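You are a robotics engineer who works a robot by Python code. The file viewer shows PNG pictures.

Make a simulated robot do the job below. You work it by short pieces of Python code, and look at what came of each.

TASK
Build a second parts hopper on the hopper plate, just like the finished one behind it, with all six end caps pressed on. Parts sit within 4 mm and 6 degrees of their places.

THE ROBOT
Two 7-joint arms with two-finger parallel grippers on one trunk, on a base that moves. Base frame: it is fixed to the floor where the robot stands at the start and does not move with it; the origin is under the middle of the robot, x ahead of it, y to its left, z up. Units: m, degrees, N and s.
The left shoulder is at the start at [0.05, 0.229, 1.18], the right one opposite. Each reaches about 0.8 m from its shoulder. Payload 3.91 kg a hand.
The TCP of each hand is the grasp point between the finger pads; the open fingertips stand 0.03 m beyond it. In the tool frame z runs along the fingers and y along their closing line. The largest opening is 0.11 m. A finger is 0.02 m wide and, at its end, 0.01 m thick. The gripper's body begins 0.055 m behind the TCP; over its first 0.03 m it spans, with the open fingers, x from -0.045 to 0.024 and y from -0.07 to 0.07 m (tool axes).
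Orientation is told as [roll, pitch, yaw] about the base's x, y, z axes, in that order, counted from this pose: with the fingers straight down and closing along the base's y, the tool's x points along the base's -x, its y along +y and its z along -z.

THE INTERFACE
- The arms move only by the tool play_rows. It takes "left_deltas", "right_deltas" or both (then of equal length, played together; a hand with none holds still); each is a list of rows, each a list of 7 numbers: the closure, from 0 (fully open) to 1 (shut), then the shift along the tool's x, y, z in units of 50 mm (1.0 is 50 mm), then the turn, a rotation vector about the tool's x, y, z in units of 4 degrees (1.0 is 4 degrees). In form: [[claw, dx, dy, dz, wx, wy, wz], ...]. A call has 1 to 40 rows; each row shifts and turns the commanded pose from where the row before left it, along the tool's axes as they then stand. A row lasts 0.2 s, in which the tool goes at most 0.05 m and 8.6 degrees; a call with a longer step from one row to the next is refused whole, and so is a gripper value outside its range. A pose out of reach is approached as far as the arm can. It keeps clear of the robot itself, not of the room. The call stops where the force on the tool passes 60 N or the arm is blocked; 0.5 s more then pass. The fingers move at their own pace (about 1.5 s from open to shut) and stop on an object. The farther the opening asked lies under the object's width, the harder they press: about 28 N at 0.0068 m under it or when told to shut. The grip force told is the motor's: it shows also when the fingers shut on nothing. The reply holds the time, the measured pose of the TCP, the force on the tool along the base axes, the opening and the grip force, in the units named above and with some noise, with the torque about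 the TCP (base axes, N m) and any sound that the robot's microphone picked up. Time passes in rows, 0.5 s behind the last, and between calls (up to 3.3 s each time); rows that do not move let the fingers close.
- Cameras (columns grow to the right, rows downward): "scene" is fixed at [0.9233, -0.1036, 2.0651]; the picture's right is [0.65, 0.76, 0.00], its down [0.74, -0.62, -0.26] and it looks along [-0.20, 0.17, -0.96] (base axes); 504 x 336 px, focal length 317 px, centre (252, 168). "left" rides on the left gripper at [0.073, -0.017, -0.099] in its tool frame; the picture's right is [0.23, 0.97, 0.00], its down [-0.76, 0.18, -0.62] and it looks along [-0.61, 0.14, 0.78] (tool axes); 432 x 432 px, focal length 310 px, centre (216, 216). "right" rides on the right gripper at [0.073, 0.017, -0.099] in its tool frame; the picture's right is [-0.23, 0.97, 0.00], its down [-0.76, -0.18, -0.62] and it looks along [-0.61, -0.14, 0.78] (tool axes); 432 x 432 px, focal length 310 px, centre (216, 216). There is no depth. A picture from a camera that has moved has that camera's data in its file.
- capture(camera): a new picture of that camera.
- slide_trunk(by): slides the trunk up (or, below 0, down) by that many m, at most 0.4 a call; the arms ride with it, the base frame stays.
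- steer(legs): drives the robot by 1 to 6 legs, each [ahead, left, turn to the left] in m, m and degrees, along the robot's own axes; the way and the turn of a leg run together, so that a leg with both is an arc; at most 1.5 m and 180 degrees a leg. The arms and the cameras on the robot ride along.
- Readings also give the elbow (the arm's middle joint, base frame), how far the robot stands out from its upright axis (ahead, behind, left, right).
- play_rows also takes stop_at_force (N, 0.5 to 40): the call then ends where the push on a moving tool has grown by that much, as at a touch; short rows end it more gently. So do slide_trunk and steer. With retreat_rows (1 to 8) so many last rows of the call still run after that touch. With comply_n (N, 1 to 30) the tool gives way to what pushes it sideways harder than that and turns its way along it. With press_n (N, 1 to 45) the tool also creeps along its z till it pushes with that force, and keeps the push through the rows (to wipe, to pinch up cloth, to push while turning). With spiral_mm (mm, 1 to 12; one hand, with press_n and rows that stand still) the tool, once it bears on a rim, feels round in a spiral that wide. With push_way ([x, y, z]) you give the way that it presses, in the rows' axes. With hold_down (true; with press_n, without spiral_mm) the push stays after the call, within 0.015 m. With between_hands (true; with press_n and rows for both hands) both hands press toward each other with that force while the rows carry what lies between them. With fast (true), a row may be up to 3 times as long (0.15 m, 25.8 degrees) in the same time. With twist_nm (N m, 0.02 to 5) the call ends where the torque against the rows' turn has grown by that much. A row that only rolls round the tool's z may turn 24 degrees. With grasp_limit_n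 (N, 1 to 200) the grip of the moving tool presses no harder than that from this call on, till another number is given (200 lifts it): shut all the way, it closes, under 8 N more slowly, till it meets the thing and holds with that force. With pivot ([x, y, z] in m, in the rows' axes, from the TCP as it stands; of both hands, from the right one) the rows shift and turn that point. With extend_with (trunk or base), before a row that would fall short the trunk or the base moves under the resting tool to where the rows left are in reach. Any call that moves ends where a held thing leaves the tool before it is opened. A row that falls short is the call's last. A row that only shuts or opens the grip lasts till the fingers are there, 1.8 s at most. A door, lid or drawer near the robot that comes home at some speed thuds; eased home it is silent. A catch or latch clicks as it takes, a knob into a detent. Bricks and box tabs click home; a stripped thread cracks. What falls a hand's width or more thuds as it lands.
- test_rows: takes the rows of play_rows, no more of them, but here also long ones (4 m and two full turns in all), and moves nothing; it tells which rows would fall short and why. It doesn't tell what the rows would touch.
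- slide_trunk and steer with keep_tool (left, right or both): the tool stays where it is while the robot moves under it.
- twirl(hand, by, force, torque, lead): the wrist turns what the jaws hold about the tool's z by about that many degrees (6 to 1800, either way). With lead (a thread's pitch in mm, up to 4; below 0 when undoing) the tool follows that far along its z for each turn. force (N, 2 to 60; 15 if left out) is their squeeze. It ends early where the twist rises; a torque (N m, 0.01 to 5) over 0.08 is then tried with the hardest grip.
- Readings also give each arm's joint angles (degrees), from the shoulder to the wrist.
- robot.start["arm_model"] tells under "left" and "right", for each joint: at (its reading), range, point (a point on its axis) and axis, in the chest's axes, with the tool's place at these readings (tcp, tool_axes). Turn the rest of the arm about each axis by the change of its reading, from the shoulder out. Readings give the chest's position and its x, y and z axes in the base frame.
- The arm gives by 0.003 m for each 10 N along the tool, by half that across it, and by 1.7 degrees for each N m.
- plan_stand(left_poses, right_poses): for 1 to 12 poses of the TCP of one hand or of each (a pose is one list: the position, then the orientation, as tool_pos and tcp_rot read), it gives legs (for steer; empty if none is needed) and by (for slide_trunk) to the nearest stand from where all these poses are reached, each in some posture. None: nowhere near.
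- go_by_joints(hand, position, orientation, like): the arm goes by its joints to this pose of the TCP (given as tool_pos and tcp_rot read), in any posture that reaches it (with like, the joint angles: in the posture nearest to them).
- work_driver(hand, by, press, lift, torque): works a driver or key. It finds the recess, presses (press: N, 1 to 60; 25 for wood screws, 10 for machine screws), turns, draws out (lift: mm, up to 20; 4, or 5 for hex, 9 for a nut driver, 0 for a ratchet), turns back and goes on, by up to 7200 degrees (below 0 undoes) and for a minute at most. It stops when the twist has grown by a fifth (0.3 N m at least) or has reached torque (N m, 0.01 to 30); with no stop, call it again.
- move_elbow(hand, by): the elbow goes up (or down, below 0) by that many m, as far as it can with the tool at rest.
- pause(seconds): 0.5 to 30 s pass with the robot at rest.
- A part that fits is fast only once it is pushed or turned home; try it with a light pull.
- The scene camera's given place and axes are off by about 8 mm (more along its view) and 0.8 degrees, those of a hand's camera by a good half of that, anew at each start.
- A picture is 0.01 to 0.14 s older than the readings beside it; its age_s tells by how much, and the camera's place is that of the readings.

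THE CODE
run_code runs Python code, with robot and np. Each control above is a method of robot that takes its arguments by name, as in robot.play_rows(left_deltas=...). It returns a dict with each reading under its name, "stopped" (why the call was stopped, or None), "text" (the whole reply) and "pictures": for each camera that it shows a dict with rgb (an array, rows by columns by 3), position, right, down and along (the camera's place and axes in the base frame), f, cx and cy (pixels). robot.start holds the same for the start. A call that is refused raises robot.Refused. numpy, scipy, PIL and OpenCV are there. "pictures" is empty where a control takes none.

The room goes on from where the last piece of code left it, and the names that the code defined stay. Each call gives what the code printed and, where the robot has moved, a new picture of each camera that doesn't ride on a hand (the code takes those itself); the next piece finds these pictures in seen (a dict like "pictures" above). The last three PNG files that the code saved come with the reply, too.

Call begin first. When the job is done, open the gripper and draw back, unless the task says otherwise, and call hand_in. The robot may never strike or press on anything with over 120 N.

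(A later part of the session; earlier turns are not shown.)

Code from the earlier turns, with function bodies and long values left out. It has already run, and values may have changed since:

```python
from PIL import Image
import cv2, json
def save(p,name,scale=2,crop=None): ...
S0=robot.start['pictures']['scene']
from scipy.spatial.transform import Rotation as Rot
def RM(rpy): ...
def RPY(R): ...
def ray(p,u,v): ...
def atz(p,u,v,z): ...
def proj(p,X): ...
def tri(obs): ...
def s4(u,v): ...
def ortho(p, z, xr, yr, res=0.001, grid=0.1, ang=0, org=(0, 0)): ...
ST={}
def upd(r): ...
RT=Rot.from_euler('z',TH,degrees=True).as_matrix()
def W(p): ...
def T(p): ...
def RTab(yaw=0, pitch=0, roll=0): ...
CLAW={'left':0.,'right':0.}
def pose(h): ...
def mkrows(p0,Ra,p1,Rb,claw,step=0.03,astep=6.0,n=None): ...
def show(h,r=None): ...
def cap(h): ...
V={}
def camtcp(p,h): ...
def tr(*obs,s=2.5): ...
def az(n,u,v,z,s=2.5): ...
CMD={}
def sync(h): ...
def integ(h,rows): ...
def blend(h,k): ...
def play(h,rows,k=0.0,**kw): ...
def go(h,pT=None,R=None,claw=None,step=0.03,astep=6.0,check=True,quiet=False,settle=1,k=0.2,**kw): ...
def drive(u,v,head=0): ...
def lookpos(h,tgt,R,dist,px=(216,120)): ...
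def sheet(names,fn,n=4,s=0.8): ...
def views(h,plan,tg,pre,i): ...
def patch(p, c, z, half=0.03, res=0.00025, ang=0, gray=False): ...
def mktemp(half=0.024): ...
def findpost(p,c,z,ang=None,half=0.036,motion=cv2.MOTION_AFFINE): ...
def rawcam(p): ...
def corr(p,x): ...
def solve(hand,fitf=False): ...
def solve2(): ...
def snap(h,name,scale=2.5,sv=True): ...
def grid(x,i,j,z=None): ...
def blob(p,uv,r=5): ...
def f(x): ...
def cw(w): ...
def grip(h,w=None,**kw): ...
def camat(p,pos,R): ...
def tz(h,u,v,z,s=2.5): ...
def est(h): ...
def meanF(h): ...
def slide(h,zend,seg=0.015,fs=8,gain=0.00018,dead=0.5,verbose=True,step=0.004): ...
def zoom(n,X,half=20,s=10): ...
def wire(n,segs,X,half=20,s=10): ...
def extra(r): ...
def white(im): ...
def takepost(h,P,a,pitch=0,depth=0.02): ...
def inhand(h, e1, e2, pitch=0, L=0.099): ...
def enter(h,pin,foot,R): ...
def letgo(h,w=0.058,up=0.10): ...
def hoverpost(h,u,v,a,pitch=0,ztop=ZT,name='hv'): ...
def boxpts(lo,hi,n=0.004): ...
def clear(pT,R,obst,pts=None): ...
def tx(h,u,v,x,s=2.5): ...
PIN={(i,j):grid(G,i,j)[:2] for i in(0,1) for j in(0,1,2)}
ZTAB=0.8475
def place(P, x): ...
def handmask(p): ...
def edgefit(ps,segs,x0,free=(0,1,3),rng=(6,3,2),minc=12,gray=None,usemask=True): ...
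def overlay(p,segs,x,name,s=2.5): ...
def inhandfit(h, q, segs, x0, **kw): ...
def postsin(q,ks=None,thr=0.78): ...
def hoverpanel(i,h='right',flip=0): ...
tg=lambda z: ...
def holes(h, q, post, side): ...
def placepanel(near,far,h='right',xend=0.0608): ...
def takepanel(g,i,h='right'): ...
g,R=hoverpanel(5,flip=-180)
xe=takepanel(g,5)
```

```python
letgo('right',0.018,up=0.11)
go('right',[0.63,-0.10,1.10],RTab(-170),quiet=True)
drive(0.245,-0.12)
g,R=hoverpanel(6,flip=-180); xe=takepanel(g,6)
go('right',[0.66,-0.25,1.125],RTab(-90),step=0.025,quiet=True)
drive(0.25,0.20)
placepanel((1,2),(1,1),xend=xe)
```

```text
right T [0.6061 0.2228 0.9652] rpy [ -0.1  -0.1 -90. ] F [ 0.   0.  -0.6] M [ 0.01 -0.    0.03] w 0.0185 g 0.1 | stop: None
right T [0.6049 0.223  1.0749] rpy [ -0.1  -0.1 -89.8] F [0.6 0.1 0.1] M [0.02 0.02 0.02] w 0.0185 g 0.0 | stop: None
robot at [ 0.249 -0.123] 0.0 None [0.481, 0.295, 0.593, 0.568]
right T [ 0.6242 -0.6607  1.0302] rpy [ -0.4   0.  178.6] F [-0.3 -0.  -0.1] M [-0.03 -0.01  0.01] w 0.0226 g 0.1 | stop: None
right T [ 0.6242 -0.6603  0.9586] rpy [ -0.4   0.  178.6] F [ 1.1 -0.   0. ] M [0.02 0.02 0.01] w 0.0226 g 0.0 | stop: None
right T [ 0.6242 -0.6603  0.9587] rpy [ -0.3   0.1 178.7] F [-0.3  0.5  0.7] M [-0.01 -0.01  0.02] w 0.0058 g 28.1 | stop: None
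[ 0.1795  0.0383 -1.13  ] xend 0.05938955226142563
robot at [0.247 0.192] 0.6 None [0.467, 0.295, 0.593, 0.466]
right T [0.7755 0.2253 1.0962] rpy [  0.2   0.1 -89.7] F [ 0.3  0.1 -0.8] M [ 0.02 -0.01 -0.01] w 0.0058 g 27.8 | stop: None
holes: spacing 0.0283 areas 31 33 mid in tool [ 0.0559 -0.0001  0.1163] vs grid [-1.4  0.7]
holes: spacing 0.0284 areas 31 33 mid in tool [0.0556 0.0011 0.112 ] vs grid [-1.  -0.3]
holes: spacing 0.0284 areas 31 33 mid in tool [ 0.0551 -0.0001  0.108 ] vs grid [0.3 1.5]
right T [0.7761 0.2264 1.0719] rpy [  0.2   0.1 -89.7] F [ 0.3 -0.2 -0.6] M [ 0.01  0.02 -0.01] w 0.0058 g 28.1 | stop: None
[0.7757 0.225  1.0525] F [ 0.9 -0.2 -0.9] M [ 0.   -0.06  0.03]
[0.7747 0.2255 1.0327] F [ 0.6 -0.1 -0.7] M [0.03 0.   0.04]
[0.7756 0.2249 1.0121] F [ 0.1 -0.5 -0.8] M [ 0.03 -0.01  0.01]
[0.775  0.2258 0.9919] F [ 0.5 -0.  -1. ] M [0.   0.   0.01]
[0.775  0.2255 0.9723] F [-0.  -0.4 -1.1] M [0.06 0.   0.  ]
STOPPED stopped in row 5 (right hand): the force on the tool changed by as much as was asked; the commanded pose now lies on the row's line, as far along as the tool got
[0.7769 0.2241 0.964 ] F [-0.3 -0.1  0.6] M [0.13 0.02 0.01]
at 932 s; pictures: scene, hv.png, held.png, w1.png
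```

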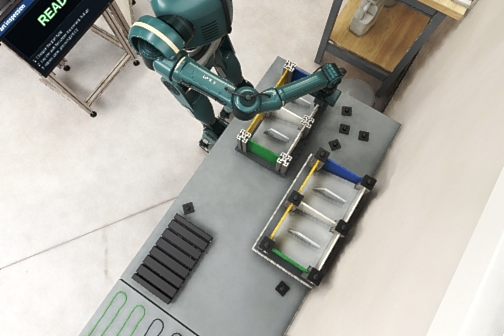

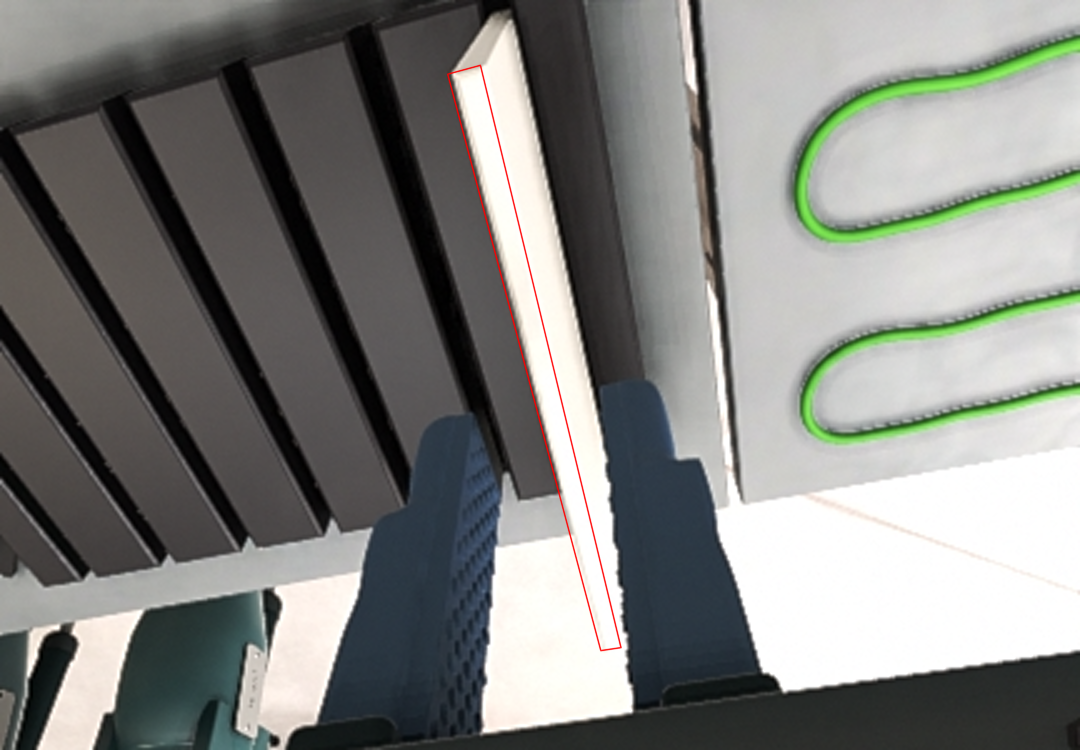

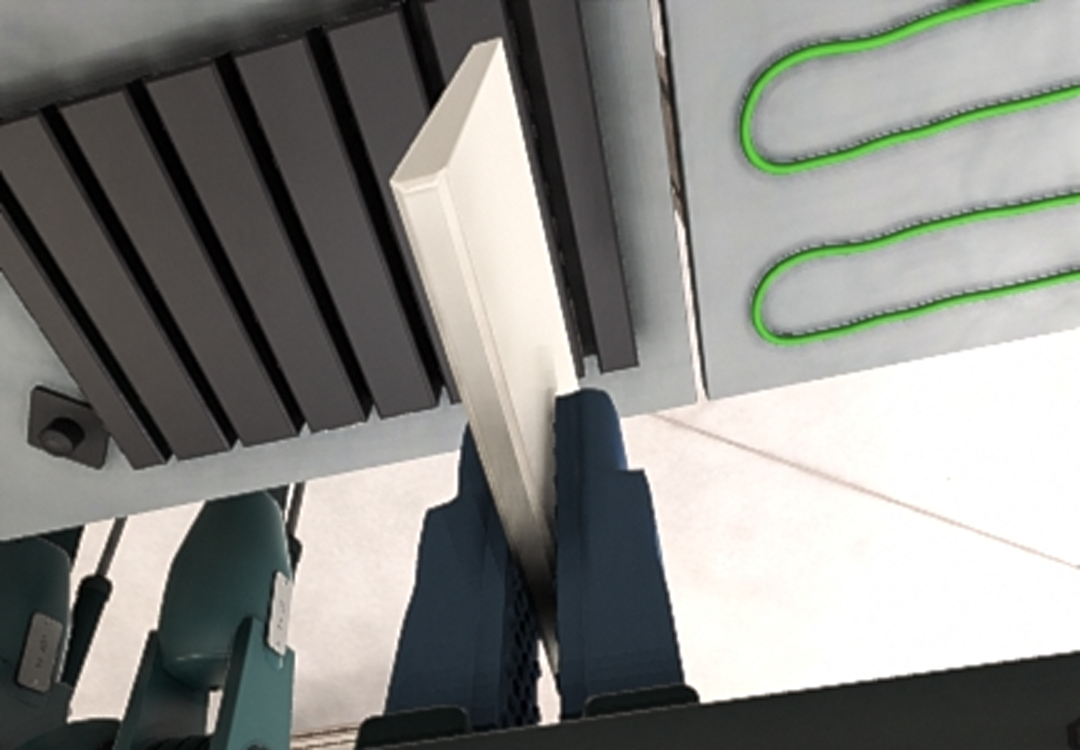

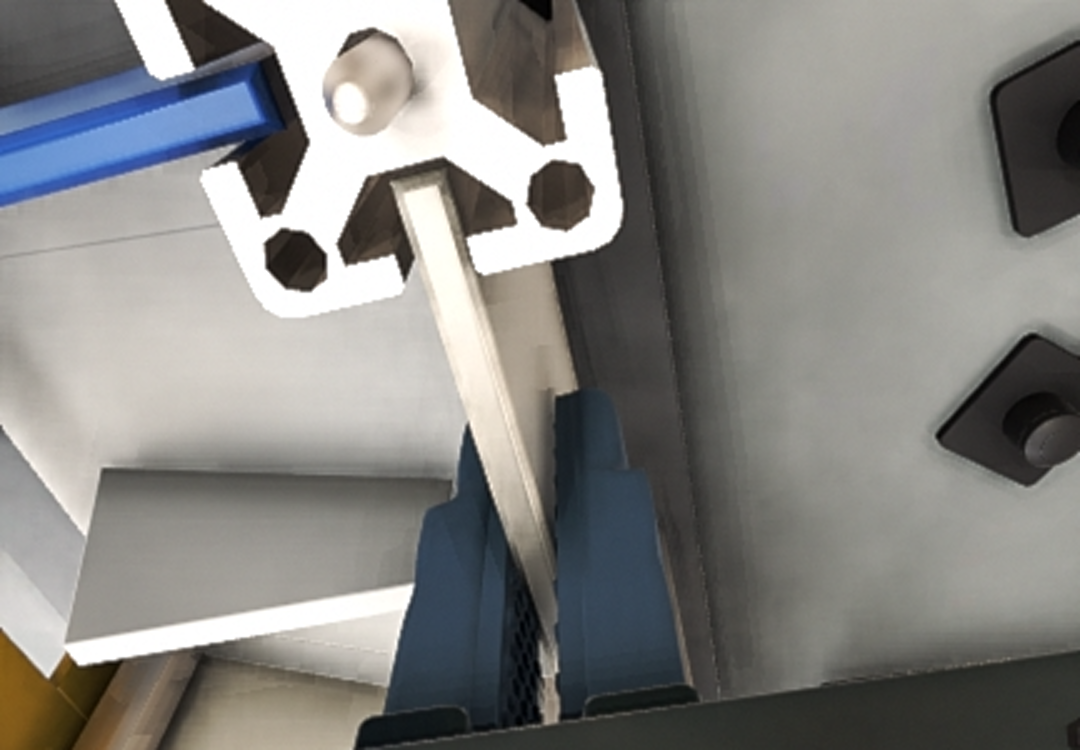

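```python
letgo('right',0.016,up=0.11)
go('right',[0.63,-0.10,1.10],RTab(-90),quiet=True)
drive(0.20,-0.10)
c=np.array([0.551,-0.376,0.855])
for nm,yw,pt,dist in(('m0',-90,-10,0.20),('m1',-150,0,0.19),('m2',-30,0,0.19)):
    R=RTab(yw,pt); p=lookpos('right',c,R,dist,(216,150)); 
    try: go('right',p,R,settle=4,claw=0.3); snap('right',nm)
    except RuntimeError as e: print(str(e)[:300])
```

```text
right T [0.7768 0.2242 0.964 ] rpy [  0.1  -0.6 -90.1] F [-0.  -0.1 -0.5] M [0.03 0.01 0.  ] w 0.016 g 0.0 | stop: None
right T [0.7752 0.2257 1.0756] rpy [  0.2  -0.5 -90.1] F [ 0.5 -0.1 -0.8] M [0.   0.   0.01] w 0.016 g 0.0 | stop: None
robot at [ 0.199 -0.103] 0.7 None [0.437, 0.295, 0.593, 0.578]
right T [ 0.5516 -0.3479  0.9327] rpy [ -0.1  -9.8 -90.1] F [-0.8 -0.4 -0.2] M [-0.01  0.01 -0.04] w 0.077 g 0.1 | stop: None
right T [ 0.5611 -0.3733  0.9255] rpy [   0.2   -0.1 -150. ] F [-0.7 -0.1  0.2] M [0.01 0.02 0.  ] w 0.077 g 0.1 | stop: None
right T [ 0.5458 -0.3698  0.9265] rpy [  0.1  -0.2 -29.9] F [-0.9 -0.5  0.1] M [-0.02  0.03  0.  ] w 0.077 g 0.0 | stop: None
at 954 s; pictures: scene, m0.png, m1.png, m2.png
```

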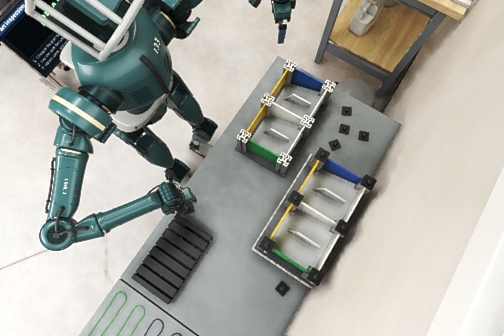

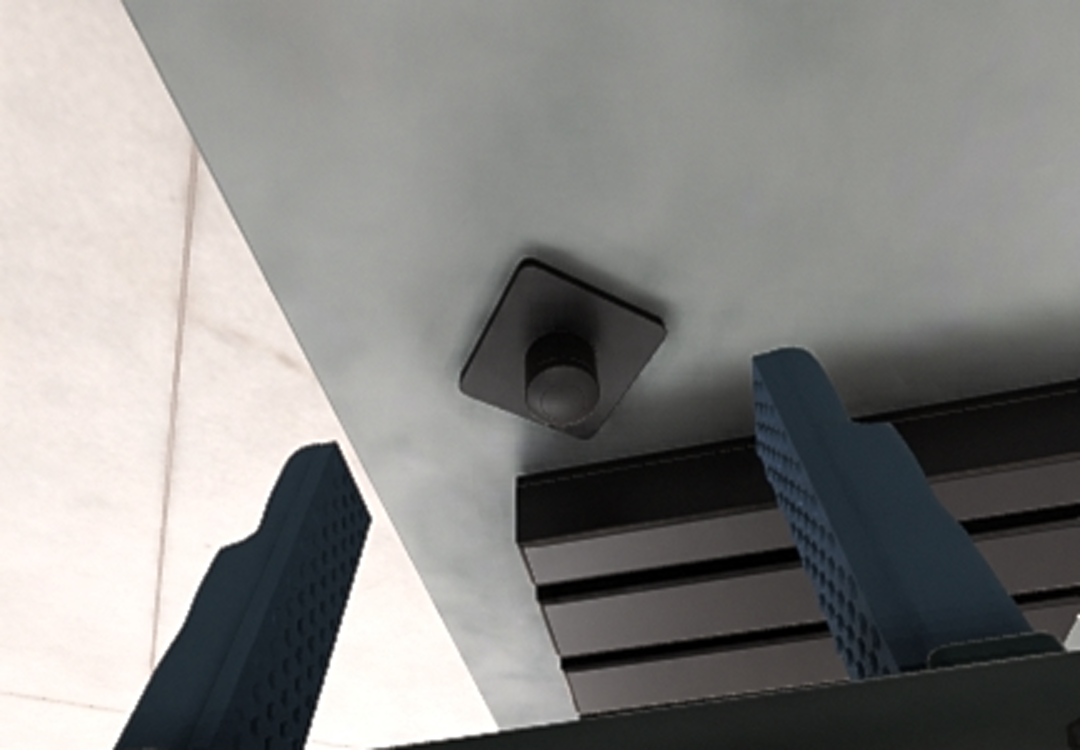

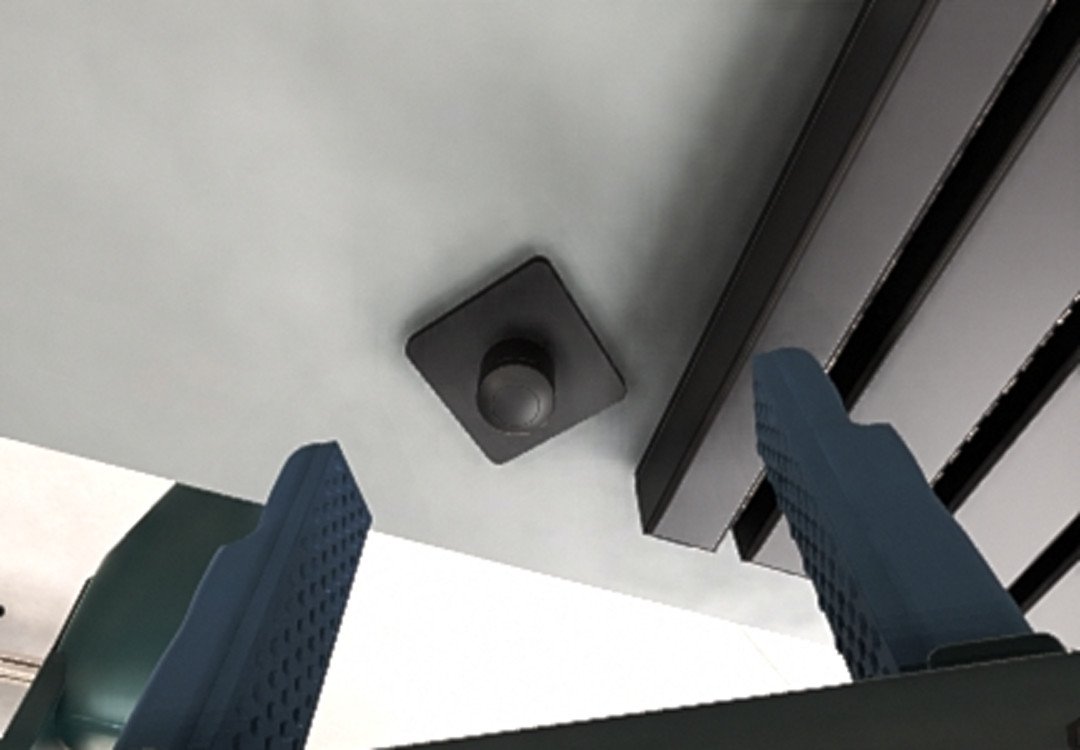

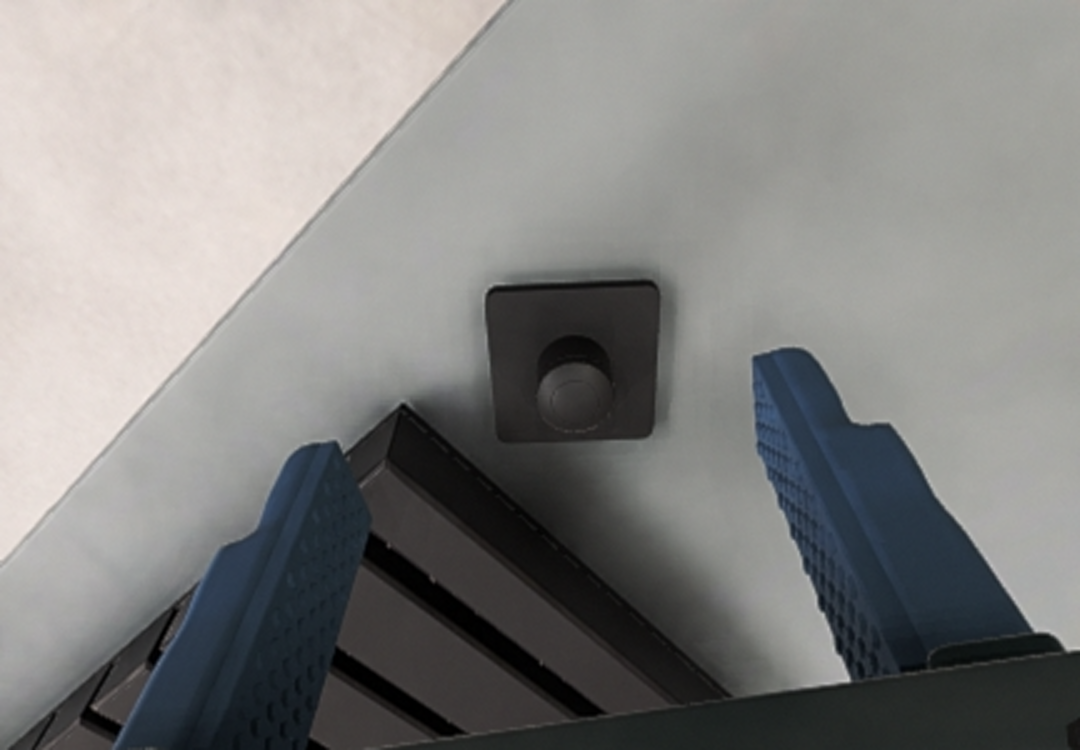

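```python
print('boss top',tr(('m0',562,396),('m1',516,398),('m2',574,398)))
print(az('m2',537,398,0.868),az('m2',612,398,0.868))
def capsegs(p,x,hw=0.020,t=0.003):
    cam=Rot.from_euler('z',-x[3],degrees=True).apply(T(p['position'])-x[:3]); segs=[]
    for n in([1,0],[0,1],[-1,0],[0,-1]):
        n=np.array(n,float); s=np.array([-n[1],n[0]]); z=0 if cam[:2]@n>hw else t
        segs.append((np.r_[n*hw-s*0.02,z],np.r_[n*hw+s*0.02,z]))
    return segs
def dark(im): return np.minimum(im.mean(2),130)
def capfit(p,x0,free=(0,1,3),rng=(8,4,2),**kw):
    return edgefit([p],capsegs(p,np.array(x0,float)),x0,free=free,rng=rng,minc=14,gray=dark,**kw)
def caprough(p,c,z=ZTAB+0.002,half=0.04):
    best=None; g=np.arange(-0.026,0.0261,0.0005); X,Y=np.meshgrid(g,g); tp=(np.maximum(abs(X),abs(Y))>0.0203).astype(np.float32)
    for a in range(-45,45,3):
        im=dark(patch(p,c,z,half+0.026,0.0005,a).astype(np.float32)); r=cv2.matchTemplate(im,tp,cv2.TM_CCOEFF_NORMED); _,mx,_,loc=cv2.minMaxLoc(r)
        if best is None or mx>best[0]: best=(mx,a,np.array(loc)*0.0005-half)
    mx,a,d=best; return np.r_[np.array(c[:2])+Rot.from_euler('z',a,degrees=True).apply([*d,0])[:2],z-0.002,a],mx
for n in('m0','m1','m2'):
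    x,mx=caprough(V[n],c,half=0.015); x1=capfit(V[n],x); x2=capfit(V[n],x1[0],free=(0,1,2,3),rng=(3,2)); print(n,round(mx,2),x1,x2)
overlay(V['m2'],capsegs(V['m2'],x1[0]),x1[0],'m2')
```

```text
boss top (array([ 0.5534, -0.369 ,  0.8673]), np.float64(0.4))
[ 0.5474 -0.375   0.868 ] [ 0.5588 -0.3627  0.868 ]
m0 0.74 (array([  0.5533,  -0.3705,   0.8475, -41.3456]), 38, 0.4460145700452811) (array([  0.5538,  -0.3686,   0.8504, -40.457 ]), 38, 0.05181080678222539)
m1 0.79 (array([  0.5515,  -0.3689,   0.8475, -41.1326]), 40, 0.43741063087833393) (array([  0.5527,  -0.3688,   0.8497, -40.6015]), 40, 0.07368153577693028)
m2 0.79 (array([  0.5544,  -0.3697,   0.8475, -40.3408]), 40, 0.3504707132476893) (array([  0.5537,  -0.3692,   0.8495, -40.3183]), 40, 0.08863417234745352)
at 954 s; pictures: m2.png
```

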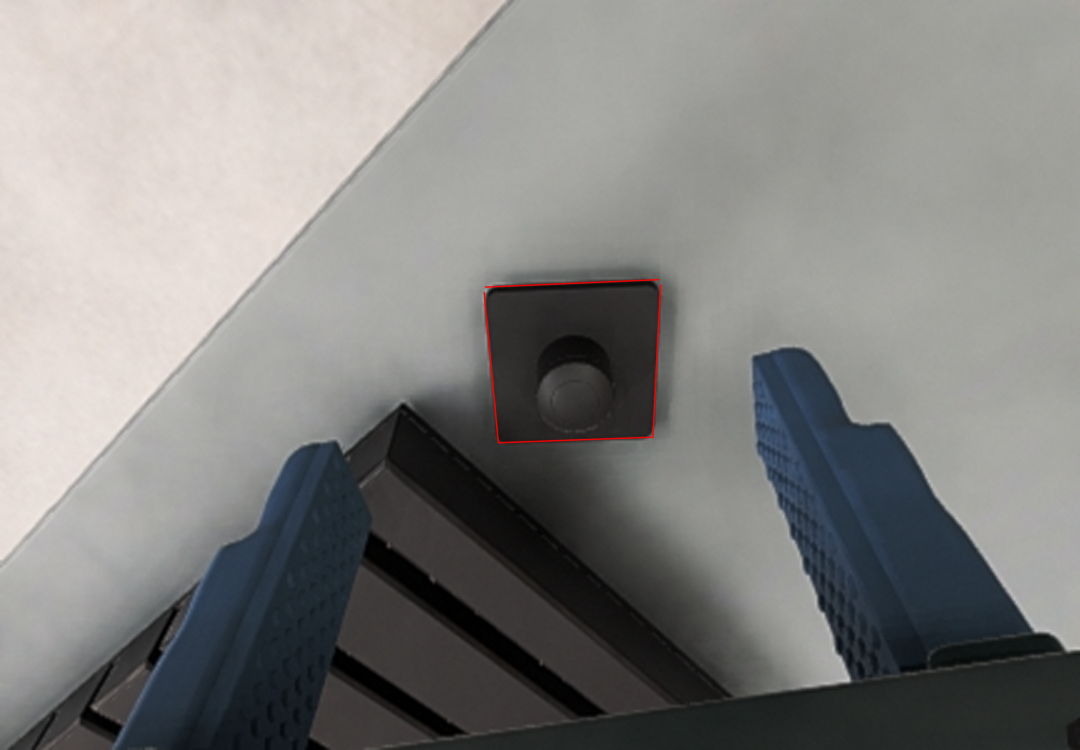

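```python
ZC=0.8495
h='right'; XC=np.array([0.5534,-0.3690,ZC,-40.4]); R=RTab(XC[3])
go(h,[XC[0],XC[1],0.915],R,claw=cw(0.028),settle=4,k=0.4)
q=snap(h,'m3',sv=False); xa=capfit(q,XC,rng=(5,3,2))[0]; xb=capfit(camat(q,*CMD[h]),XC,rng=(5,3,2))[0]; print(xa,xb)
xc=(xa+xb)/2
r=go(h,[xc[0],xc[1],0.888],step=0.005,stop_at_force=3,settle=3,k=0)
r=go(h,[xc[0],xc[1],0.878],step=0.001,stop_at_force=2.5,settle=3,k=0); print(est(h))
snap(h,'m4')
```

```text
right T [ 0.5543 -0.3685  0.9146] rpy [ -0.1  -0.2 -40.4] F [-0.5 -1.3 -0.6] M [0.   0.04 0.02] w 0.0275 g 0.1 | stop: None
[  0.5538  -0.3694   0.8495 -40.5214] [  0.5535  -0.3685   0.8495 -40.4394]
right T [ 0.5533 -0.3689  0.888 ] rpy [ -0.1  -0.2 -40.2] F [0.  0.1 0.4] M [ 0.02  0.   -0.01] w 0.0275 g 0.0 | stop: None
STOPPED stopped in row 5 (right hand): the force on the tool changed by as much as was asked; the commanded pose now lies on the row's line, as far along as the tool got
right T [ 0.5547 -0.3674  0.8848] rpy [ -0.2  -0.2 -40.5] F [-0.1 -0.1  1.3] M [-0.03  0.01  0.03] w 0.0275 g 0.2 | stop: stopped in row 5 (right hand): the force on the tool changed by as much as was asked; the commanded pose now lies on the row's line, as far along as the tool got
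[ 0.5542 -0.3683  0.8844]
at 959 s; pictures: scene, m4.png
```

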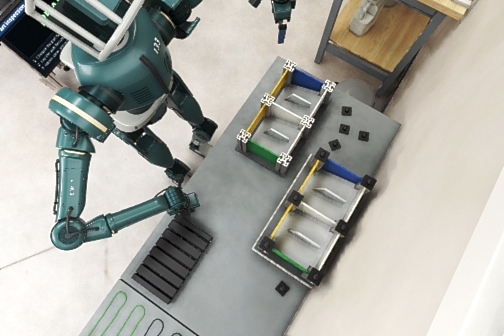

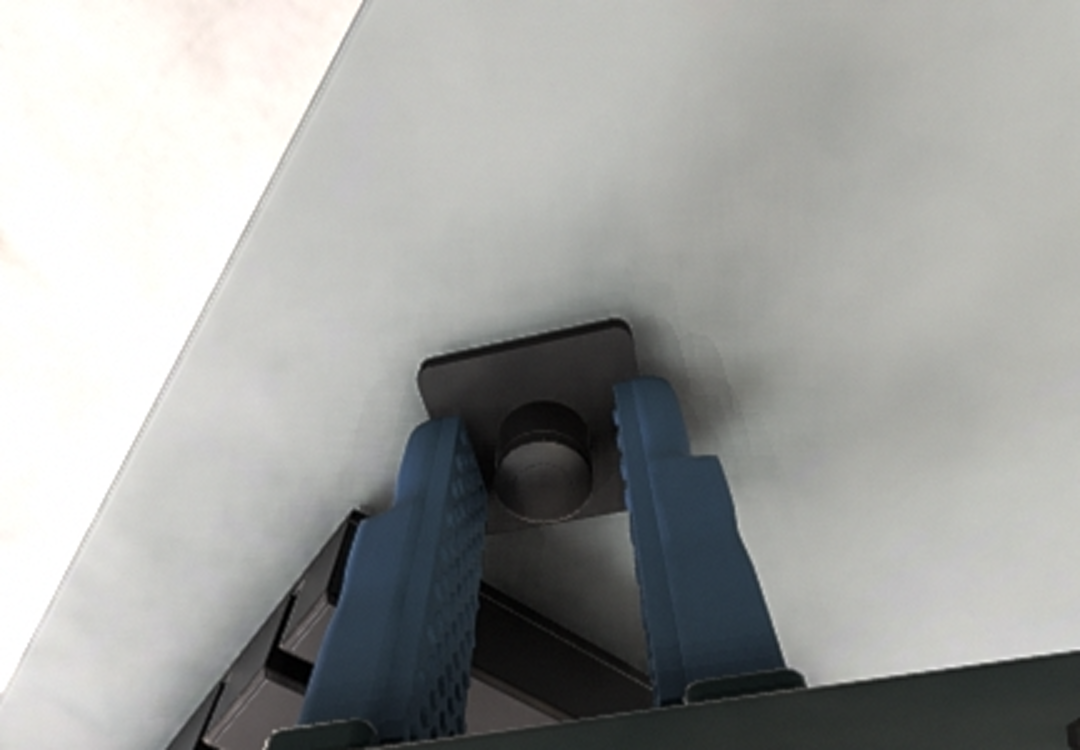

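```python
def capinhand(h,q,pitch=0,zrel=0.0345,name='ci',yaw0=0):
    # fit the near edge and the near halves of the side edges, in a frame tied to the tool
    R=RTab(0,pitch); p=W([0,0,1.0]); qq=camat(q,p,R); off=T(R@np.array([0,0,zrel]))
    x0=np.r_[off+[0,0,1.0],yaw0]
    segs=[(np.array([-0.02,-0.02,0]),np.array([-0.02,0.02,0])),(np.array([-0.018,-0.02,0.003]),np.array([-0.004,-0.02,0.003])),(np.array([-0.018,0.02,0.003]),np.array([-0.004,0.02,0.003]))]
    segs=segs+[(a+(b-a)*0.05,b+(b-a)*0.05) for a,b in segs]
    x,n,e=edgefit([qq],segs,x0,free=(0,1,3),rng=(9,4,2),minc=14,gray=dark,usemask=False)
    overlay(qq,capsegs(qq,x),x,name); rel=R.T@(W(x[:3])-p); print('cap in tool',rel,'yaw',round(x[3],1),n,round(e,2)); return rel,x[3]
go(h,T(CMD[h][0])+[0,0,0.0007],k=0,quiet=True)
grip(h)
p=T(CMD[h][0]); go(h,p+[0,0,0.03],step=0.008,settle=3,k=0)
q=snap(h,'m5',sv=False); rel,ya=capinhand(h,q)
```

```text
right T [ 0.5546 -0.3672  0.8849] rpy [ -0.2  -0.2 -40.5] F [-0.3  0.2  0.7] M [0.03 0.01 0.01] w 0.0172 g 28.4 | stop: None
right T [ 0.552  -0.3691  0.9158] rpy [ -0.1  -0.2 -40.3] F [-0.7 -0.6 -0.6] M [-0.03 -0.01 -0.01] w 0.0172 g 27.9 | stop: None
cap in tool [0.0004 0.0003 0.0345] yaw 0.0 30 0.05
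at 962 s; pictures: scene, ci.png
```

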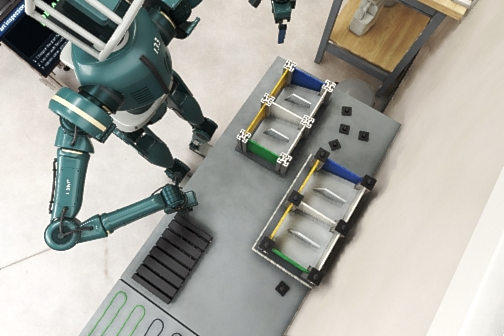

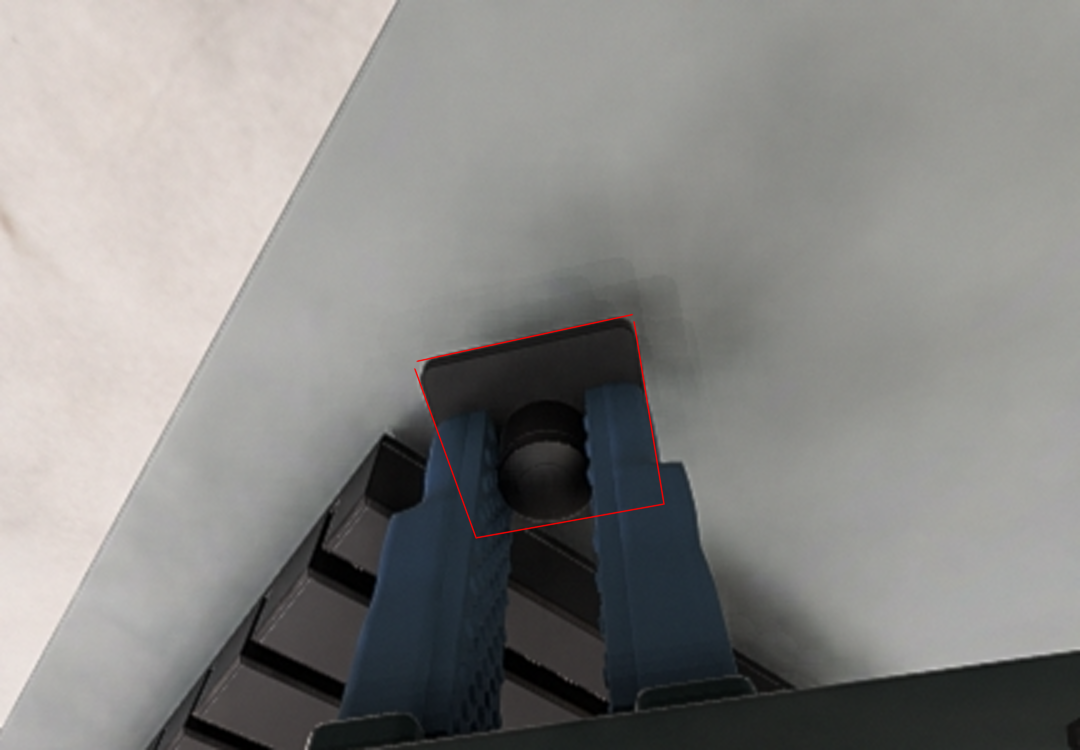

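```python
def capover(h,post,rel,yaw,pitch=0,side=None):
    R=RTab(yaw,pitch); off=T(R@rel); tg=lambda zb: np.array([*PIN[post],zb])-off
    side=np.round([-np.cos(np.radians(yaw)),-np.sin(np.radians(yaw))])
    go(h,tg(1.04),R,step=0.02,settle=3,k=0.4,quiet=True)
    c=np.zeros(3)
    for zb in(1.018,1.009):
        r=go(h,tg(zb)+c,step=0.005,settle=4,stop_at_force=3,k=0,quiet=True); assert not r['stopped']
        q=snap(h,'c0',sv=False); hr=holes(h,q,post,side); Rm=q['R']
        e1=T(Rm@hr)[:2]-0.014*side-T(Rm@rel)[:2]       # post centre minus cap centre, by the camera alone
        e2=PIN[post]-(est(h)+T(Rm@rel))[:2]             # pin minus cap centre, by the readings
        print('  off by camera',(e1*1000).round(1),'by readings',(e2*1000).round(1))
        assert np.abs(e1).max()<0.004
        c[:2]+=0.6*(0.6*e1+0.4*e2)
    r=go(h,tg(0.998)+c,step=0.003,settle=3,stop_at_force=3,k=0,quiet=True); assert not r['stopped']
    r=go(h,tg(0.974)+c,step=0.001,settle=3,stop_at_force=4,k=0,quiet=True); show(h)
    zb=est(h)[2]+off[2]; print('cap underside at',zb); snap(h,'c1'); return zb
go(h,[0.56,-0.30,1.08],RTab(-20),step=0.025,quiet=True)
go(h,[0.60,-0.12,1.08],RTab(0),step=0.025,quiet=True)
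capover(h,(0,0),rel,0.05-ya)
```

```text
holes: spacing 0.0284 areas 32 32 mid in tool [ 0.014  -0.0002  0.0731] vs grid [-0.4  0.5]
  off by camera [ 0.3 -0.5] by readings [1.5 0.1]
holes: spacing 0.0284 areas 34 34 mid in tool [0.0142 0.0006 0.0643] vs grid [ 0.1 -0.2]
  off by camera [0.1 0.2] by readings [0.4 0.3]
STOPPED stopped in row 20 (right hand): the force on the tool changed by as much as was asked; the commanded pose now lies on the row's line, as far along as the tool got
right T [ 0.6071 -0.0458  1.0161] rpy [-0.2  0.1 -0. ] F [ 0.4 -0.8  0.4] M [-0.03 -0.02  0.02] w 0.0172 g 28.2 | stop: stopped in row 20 (right hand): the force on the tool changed by as much as was asked; the commanded pose now lies on the row's line, as far along as the tool got
cap underside at 0.9820162511340853
at 978 s; pictures: scene, c1.png
```

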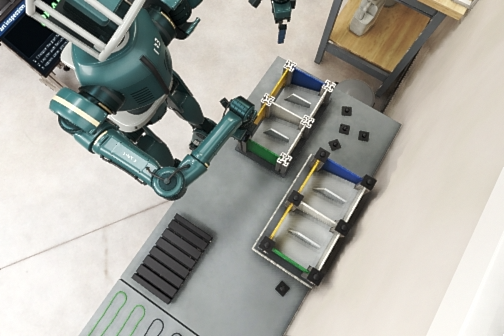

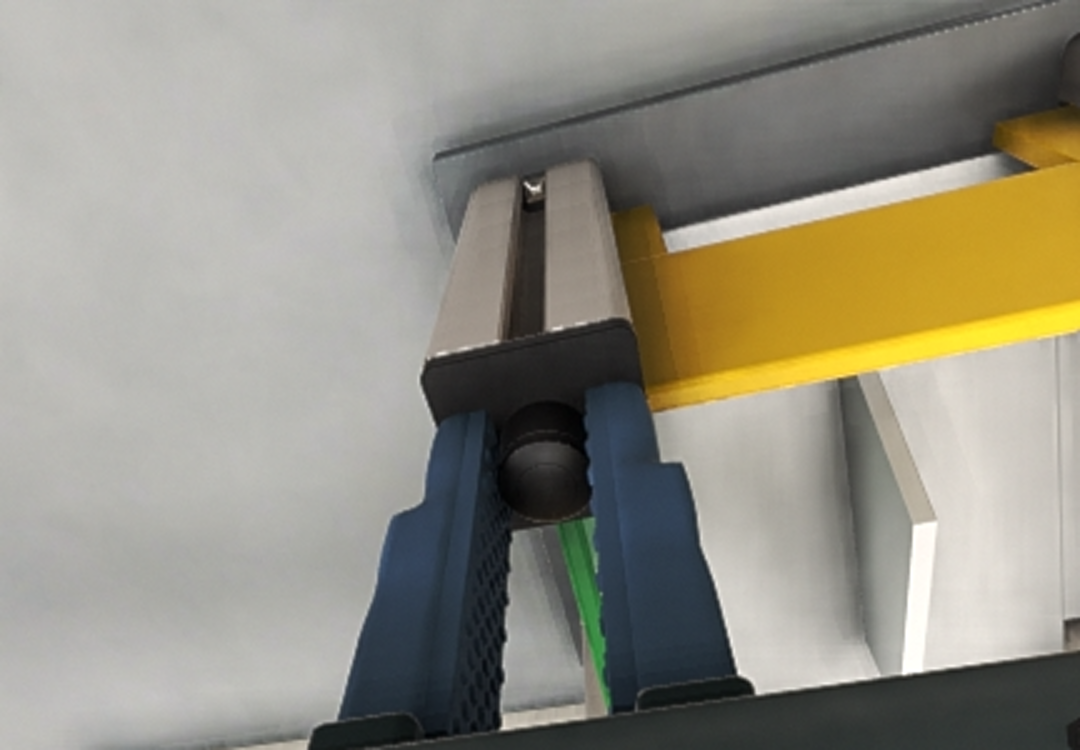

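```python
def gap(h,q):
    pass
for f in(10,20,30):
    r=play(h,[[1,0,0,0,0,0,0]]*8,press_n=f); show(h); print('  ',f,meanF(h).round(1),est(h)); snap(h,'c%d'%f,sv=False)
    print([l for l in r['text'].split('\n') if any(w in l.lower() for w in('sound','click','press','heard','snap'))])
Image.fromarray(np.hstack([cv2.resize(V[n]['rgb'][110:220,155:275],None,fx=3,fy=3,interpolation=cv2.INTER_CUBIC) for n in('c1','c10','c20','c30')])).save('c.png')
```

```text
! heard : snap
right T [ 0.6068 -0.0458  1.0161] rpy [ 0.  -0.3 -0. ] F [ 0.8  0.4 10.6] M [-0.09  0.01  0.02] w 0.0172 g 27.7 | stop: None
   10 [ 0.6 -0.3  9.4] [ 0.6068 -0.0462  1.0159]
['heard: snap']
right T [ 0.6068 -0.0458  1.0161] rpy [ 0.1 -0.4  0. ] F [ 0.7 -0.8 20.6] M [-0.07  0.04  0.02] w 0.0172 g 28.1 | stop: None
   20 [ 0.8 -1.9 18.5] [ 0.6068 -0.0462  1.0159]
[]
right T [ 0.6068 -0.0458  1.0161] rpy [ 0.1 -0.4 -0.1] F [ 0.5 -3.1 30.9] M [-0.17  0.07 -0.01] w 0.0172 g 28.0 | stop: None
   30 [ 0.7 -2.6 28.7] [ 0.607  -0.0462  1.0164]
[]
at 983 s; pictures: scene, c.png
```

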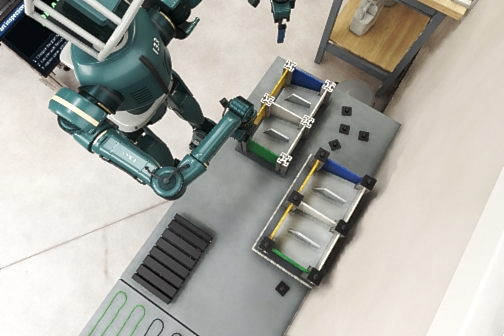

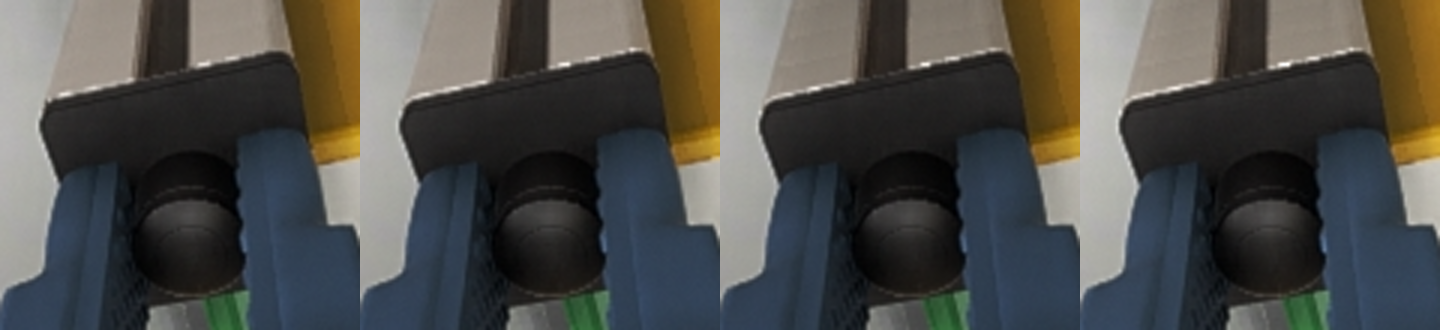

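```python
print(upd(robot.pause(seconds=0.6))['right_mean force']); sync(h)
p=T(CMD[h][0])
for dz in(0.0005,0.001,0.0015,0.002):
    go(h,p+[0,0,dz],step=0.0005,settle=3,k=0,quiet=True,check=False); print(dz,meanF(h).round(1),est(h))
    if meanF(h)[2]<-3.5: break
```

```text
[1.72, -2.91, 30.22]
0.0005 [ 0.8 -2.1 27.2] [ 0.6069 -0.0462  1.0163]
0.001 [ 0.7 -2.2 25.9] [ 0.6069 -0.0462  1.0163]
0.0015 [ 0.5 -2.4 25.8] [ 0.607  -0.0461  1.0163]
0.002 [ 0.5 -2.2 25.9] [ 0.607  -0.0461  1.0163]
at 988 s; pictures: scene
```

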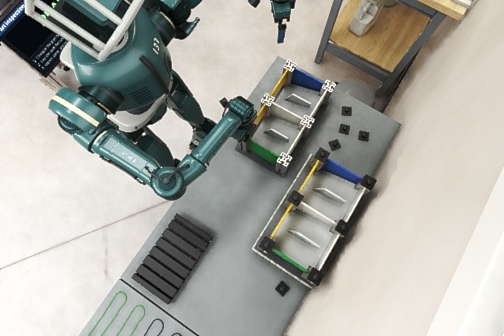

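```python
def up(h,d):
    R=pose(h)[1]; v=R.T@np.array([0,0,d])/0.05
    r=upd(robot.play_rows(**{h+'_deltas':[[CLAW[h],*map(float,v),0,0,0]]+[[CLAW[h],0,0,0,0,0,0]]*3})); extra(r); return meanF(h)
def unload(h,target=0.0,verbose=True):
    F=meanF(h)
    for it in range(14):
        if F[2]<target+0.8: break
        d=float(np.clip((F[2]-target)*0.00022,0.0005,0.004)); F=up(h,d)
        if verbose: print(' up %.4f'%d,F.round(1),est(h)[2].round(4))
        if est(h)[2]>z0+0.003: print('  it rises'); break
    return F
z0=est(h)[2]
unload(h,0); unload(h,-5)
```

```text
up 0.0040 [ 0.7 -1.6 18.2] 1.0163
 up 0.0040 [ 1.2 -0.2  9.6] 1.0163
 up 0.0021 [1.5 1.1 6.1] 1.016
 up 0.0013 [1.5 1.2 3.6] 1.0161
 up 0.0008 [2.  1.3 2. ] 1.0161
 up 0.0005 [1.8 1.3 0. ] 1.0161
 up 0.0011 [ 2.4  2.1 -1.7] 1.016
 up 0.0007 [ 1.6  4.2 -1.7] 1.016
 up 0.0007 [ 1.5  3.8 -4.3] 1.016
at 996 s; pictures: scene
```

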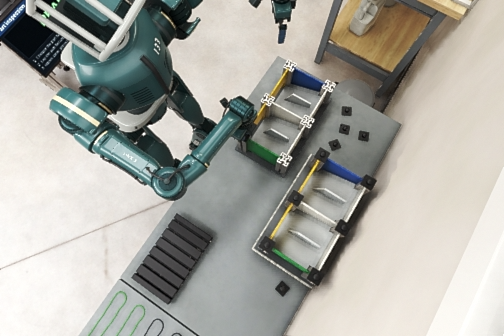

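```python
def tozero(h):
    F=meanF(h)
    for it in range(4):
        if abs(F[2])<1.2: break
        F=up(h,float(np.clip(F[2]*0.00025,-0.002,0.002)))
    return F
print(tozero(h)); 
def release(h,w=0.03,upz=0.06):
    CLAW[h]=cw(w); upd(robot.play_rows(**{h+'_deltas':[[CLAW[h],0,0,0,0,0,0]]*4})); sync(h)
    r=go(h,T(CMD[h][0])+[0,0,upz],step=0.015,stop_at_force=8,settle=3,k=0.5); assert not r['stopped']
release(h); snap(h,'c2')
CAPS={}
for k,n,uv in[('K2','f1',(140,283)),('K3','f7',(543,551)),('K4','f7',(653,555)),('K5','a3',(670,260)),('K6','f7',(660,638))]:
    c=az(n,*uv,ZC+0.002); x,mx=caprough(V[n],c,ZC+0.002,half=0.012); x=capfit(V[n],x,rng=(4,3,2))[0]; CAPS[k]=x; print(k,x,round(mx,2))
print('pedestal right top edge',tr(('b2',581,446),('cr0',*((proj(V['cr0'],W(az('b2',581,446,0.939)))+.5)*2.5-.5))),'table back edge',az('d0',500,335,0.849),az('b2',400,675,0.849))
```

```text
[0.5702 0.1157 0.34  ]
right T [ 0.6087 -0.0466  1.0772] rpy [ 0.5  0.2 -0.1] F [0.1 0.2 0. ] M [ 0.01 -0.04  0.02] w 0.0304 g 0.0 | stop: None
K2 [  1.0062  -0.4309   0.8495 -10.289 ] 0.93
K3 [  0.9099   0.1541   0.8495 -38.3921] 0.94
K4 [ 0.9122  0.235   0.8495 16.2752] 0.94
K5 [ 0.8853  0.3118  0.8495 26.2585] 0.94
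K6 [ 0.993   0.249   0.8495 19.6779] 0.92
pedestal right top edge (array([ 0.8453, -0.3699,  0.939 ]), np.float64(0.0)) table back edge [1.1032 0.2182 0.849 ] [ 1.0807 -0.5645  0.849 ]
at 1003 s; pictures: scene, c2.png
```

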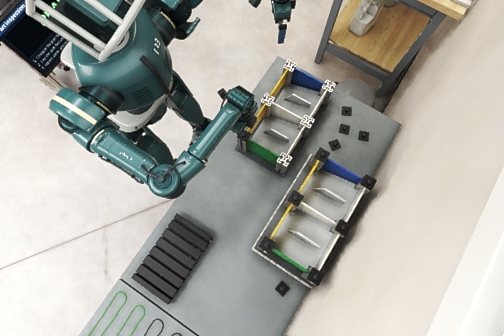

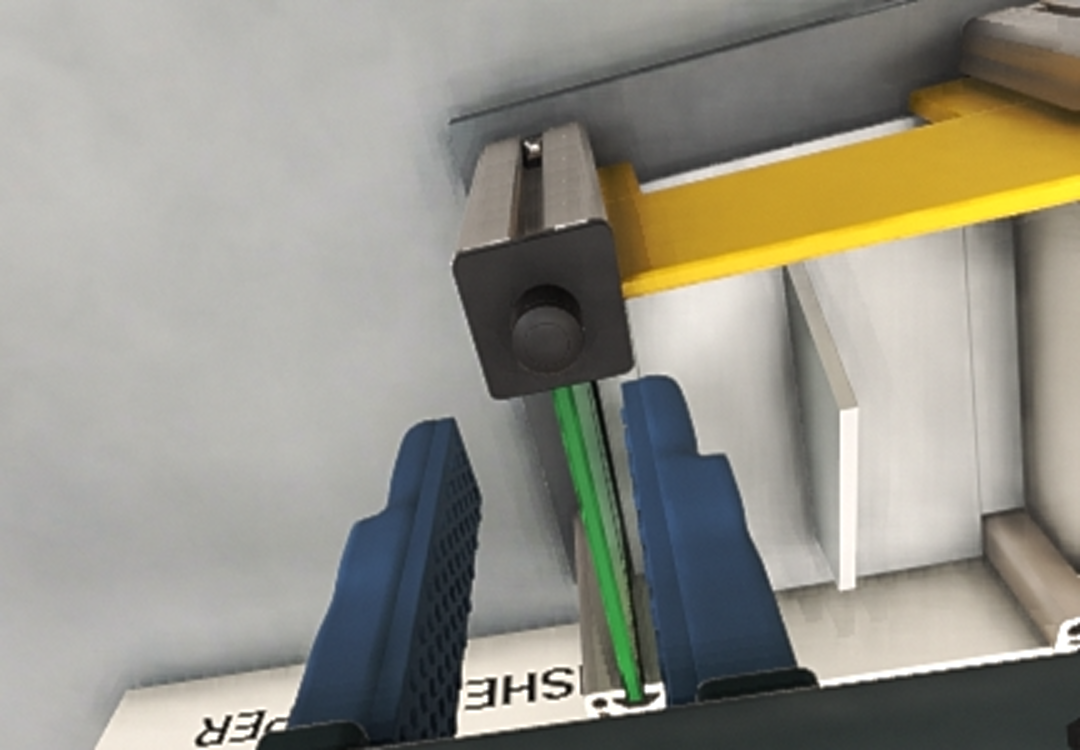

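```python
go(h,[0.58,-0.28,1.15],RTab(-90),quiet=True)
go(h,[0.58,-0.33,1.15],RTab(-180),quiet=True)
drive(0.31,-0.22,20)
go(h,[0.80,-0.45,1.14],RTab(-225),quiet=True)
go(h,[0.90,-0.47,1.12],RTab(-272))
go(h,[0.99,-0.47,1.02],step=0.02)
print(T(ST['right_elbow']),ST['right_joint angles'])
q=snap(h,'m3')
XC=CAPS['K2']
print(robot.test_rows(right_deltas=mkrows(*CMD[h],W([XC[0],XC[1],0.882]),CMD[h][1],0.7))['text'])
```

```text
robot at [ 0.311 -0.215] 19.5 None [0.479, 0.295, 0.593, 0.546]
right T [ 0.8992 -0.4696  1.1202] rpy [ 0.   0.2 88.1] F [-0.7  0.5  0.2] M [-0.02 -0.02  0.02] w 0.0304 g 0.1 | stop: None
right T [ 0.9893 -0.4721  1.019 ] rpy [ 0.2  0.2 88.2] F [-0.5 -0.3  0.4] M [-0.01  0.03  0.02] w 0.0304 g 0.0 | stop: None
[ 0.7061 -0.5675  1.2249] [85.4, 51.5, -88.2, 54.2, -91.4, 87.1, 114.0]
every row is in reach
at 1020 s; pictures: scene, m3.png
```

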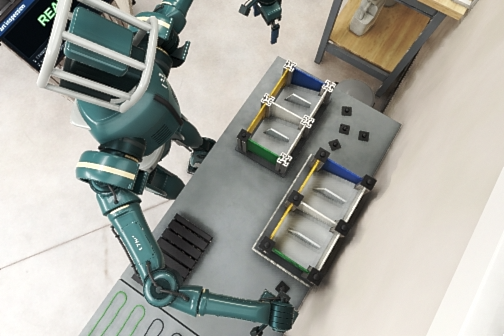

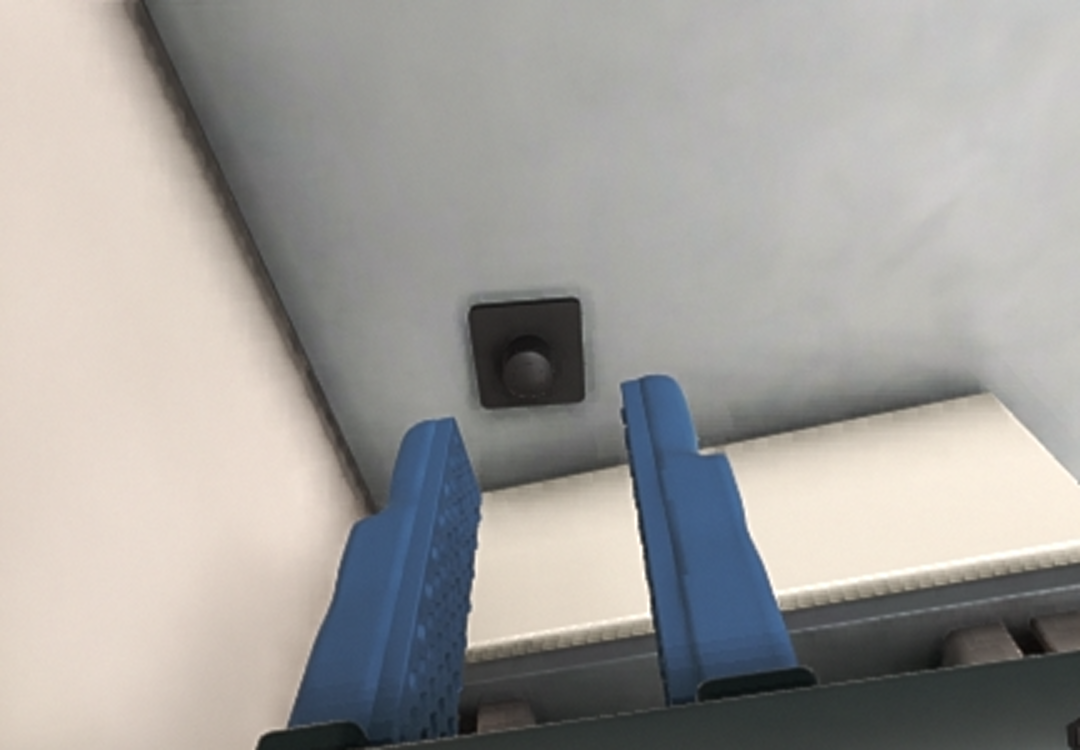

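```python
print('table back',az('m3',250,220,0.849),az('m3',370,495,0.849),'pedestal foot',az('m3',490,490,0.849),az('m3',985,392,0.849))
def takecap(h,XC,R,pre=None):
    xa,mx=caprough(V['m3'],XC,ZC+0.002,half=0.03); assert mx>0.7 and np.linalg.norm(xa[:2]-XC[:2])<0.005,(xa,mx)
    r=go(h,[XC[0],XC[1],0.915],R,claw=cw(0.028),settle=4,k=0.4,step=0.005,stop_at_force=5); assert not r['stopped']
    q=snap(h,'m4',sv=False); xa=capfit(q,XC,rng=(5,3,2))[0]; xb=capfit(camat(q,*CMD[h]),XC,rng=(5,3,2))[0]; print(xa,xb)
    xc=(xa+xb)/2; assert np.linalg.norm(xc[:2]-XC[:2])<0.004
    r=go(h,[xc[0],xc[1],0.889],step=0.005,stop_at_force=3,settle=3,k=0,quiet=True); assert not r['stopped']
    r=go(h,[xc[0],xc[1],0.878],step=0.001,stop_at_force=2.5,settle=3,k=0,quiet=True); z=est(h)[2]; print('touch',z); assert 0.8805<z<0.8875
    go(h,T(CMD[h][0])+[0,0,0.0007],k=0,quiet=True)
    grip(h); assert 0.015<ST[h+'_gripper_width']<0.019
    p=T(CMD[h][0]); go(h,p+[0,0,0.03],step=0.006,settle=3,k=0,stop_at_force=6,quiet=True)
    y0=(xc[3]-RPY(RT.T@R)[2]+45)%90-45
    q=snap(h,'m5',sv=False); return capinhand(h,q,yaw0=y0)
go(h,[1.003,-0.445,0.96],step=0.005,stop_at_force=5)
rel,ya=takecap(h,XC,RTab(-272))
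```

```text
table back [ 1.0838 -0.4985  0.849 ] [ 1.0884 -0.3843  0.849 ] pedestal foot [ 1.0386 -0.374   0.849 ] [ 0.8421 -0.3696  0.849 ]
right T [ 1.004  -0.4439  0.9601] rpy [-0.1  0.1 88.2] F [-0.7  0.3 -0.4] M [ 0.01 -0.01 -0.03] w 0.0304 g 0.1 | stop: None
right T [ 1.007  -0.4304  0.913 ] rpy [ 0.   0.2 87.7] F [0.3 0.1 1. ] M [-0.01  0.    0.04] w 0.0281 g 0.1 | stop: None
[  1.0061  -0.4303   0.8495 -10.2374] [  1.0058  -0.4293   0.8495 -10.1271]
STOPPED stopped in row 9 (right hand): the force on the tool changed by as much as was asked; the commanded pose now lies on the row's line, as far along as the tool got
touch 0.8837227146063075
right T [ 1.0062 -0.4294  0.884 ] rpy [ 0.   0.2 87.7] F [0.7 0.5 1.2] M [-0.02  0.01 -0.02] w 0.0167 g 28.5 | stop: None
cap in tool [-0.0004  0.0004  0.0345] yaw -7.9 30 0.11
at 1035 s; pictures: scene, ci.png
```

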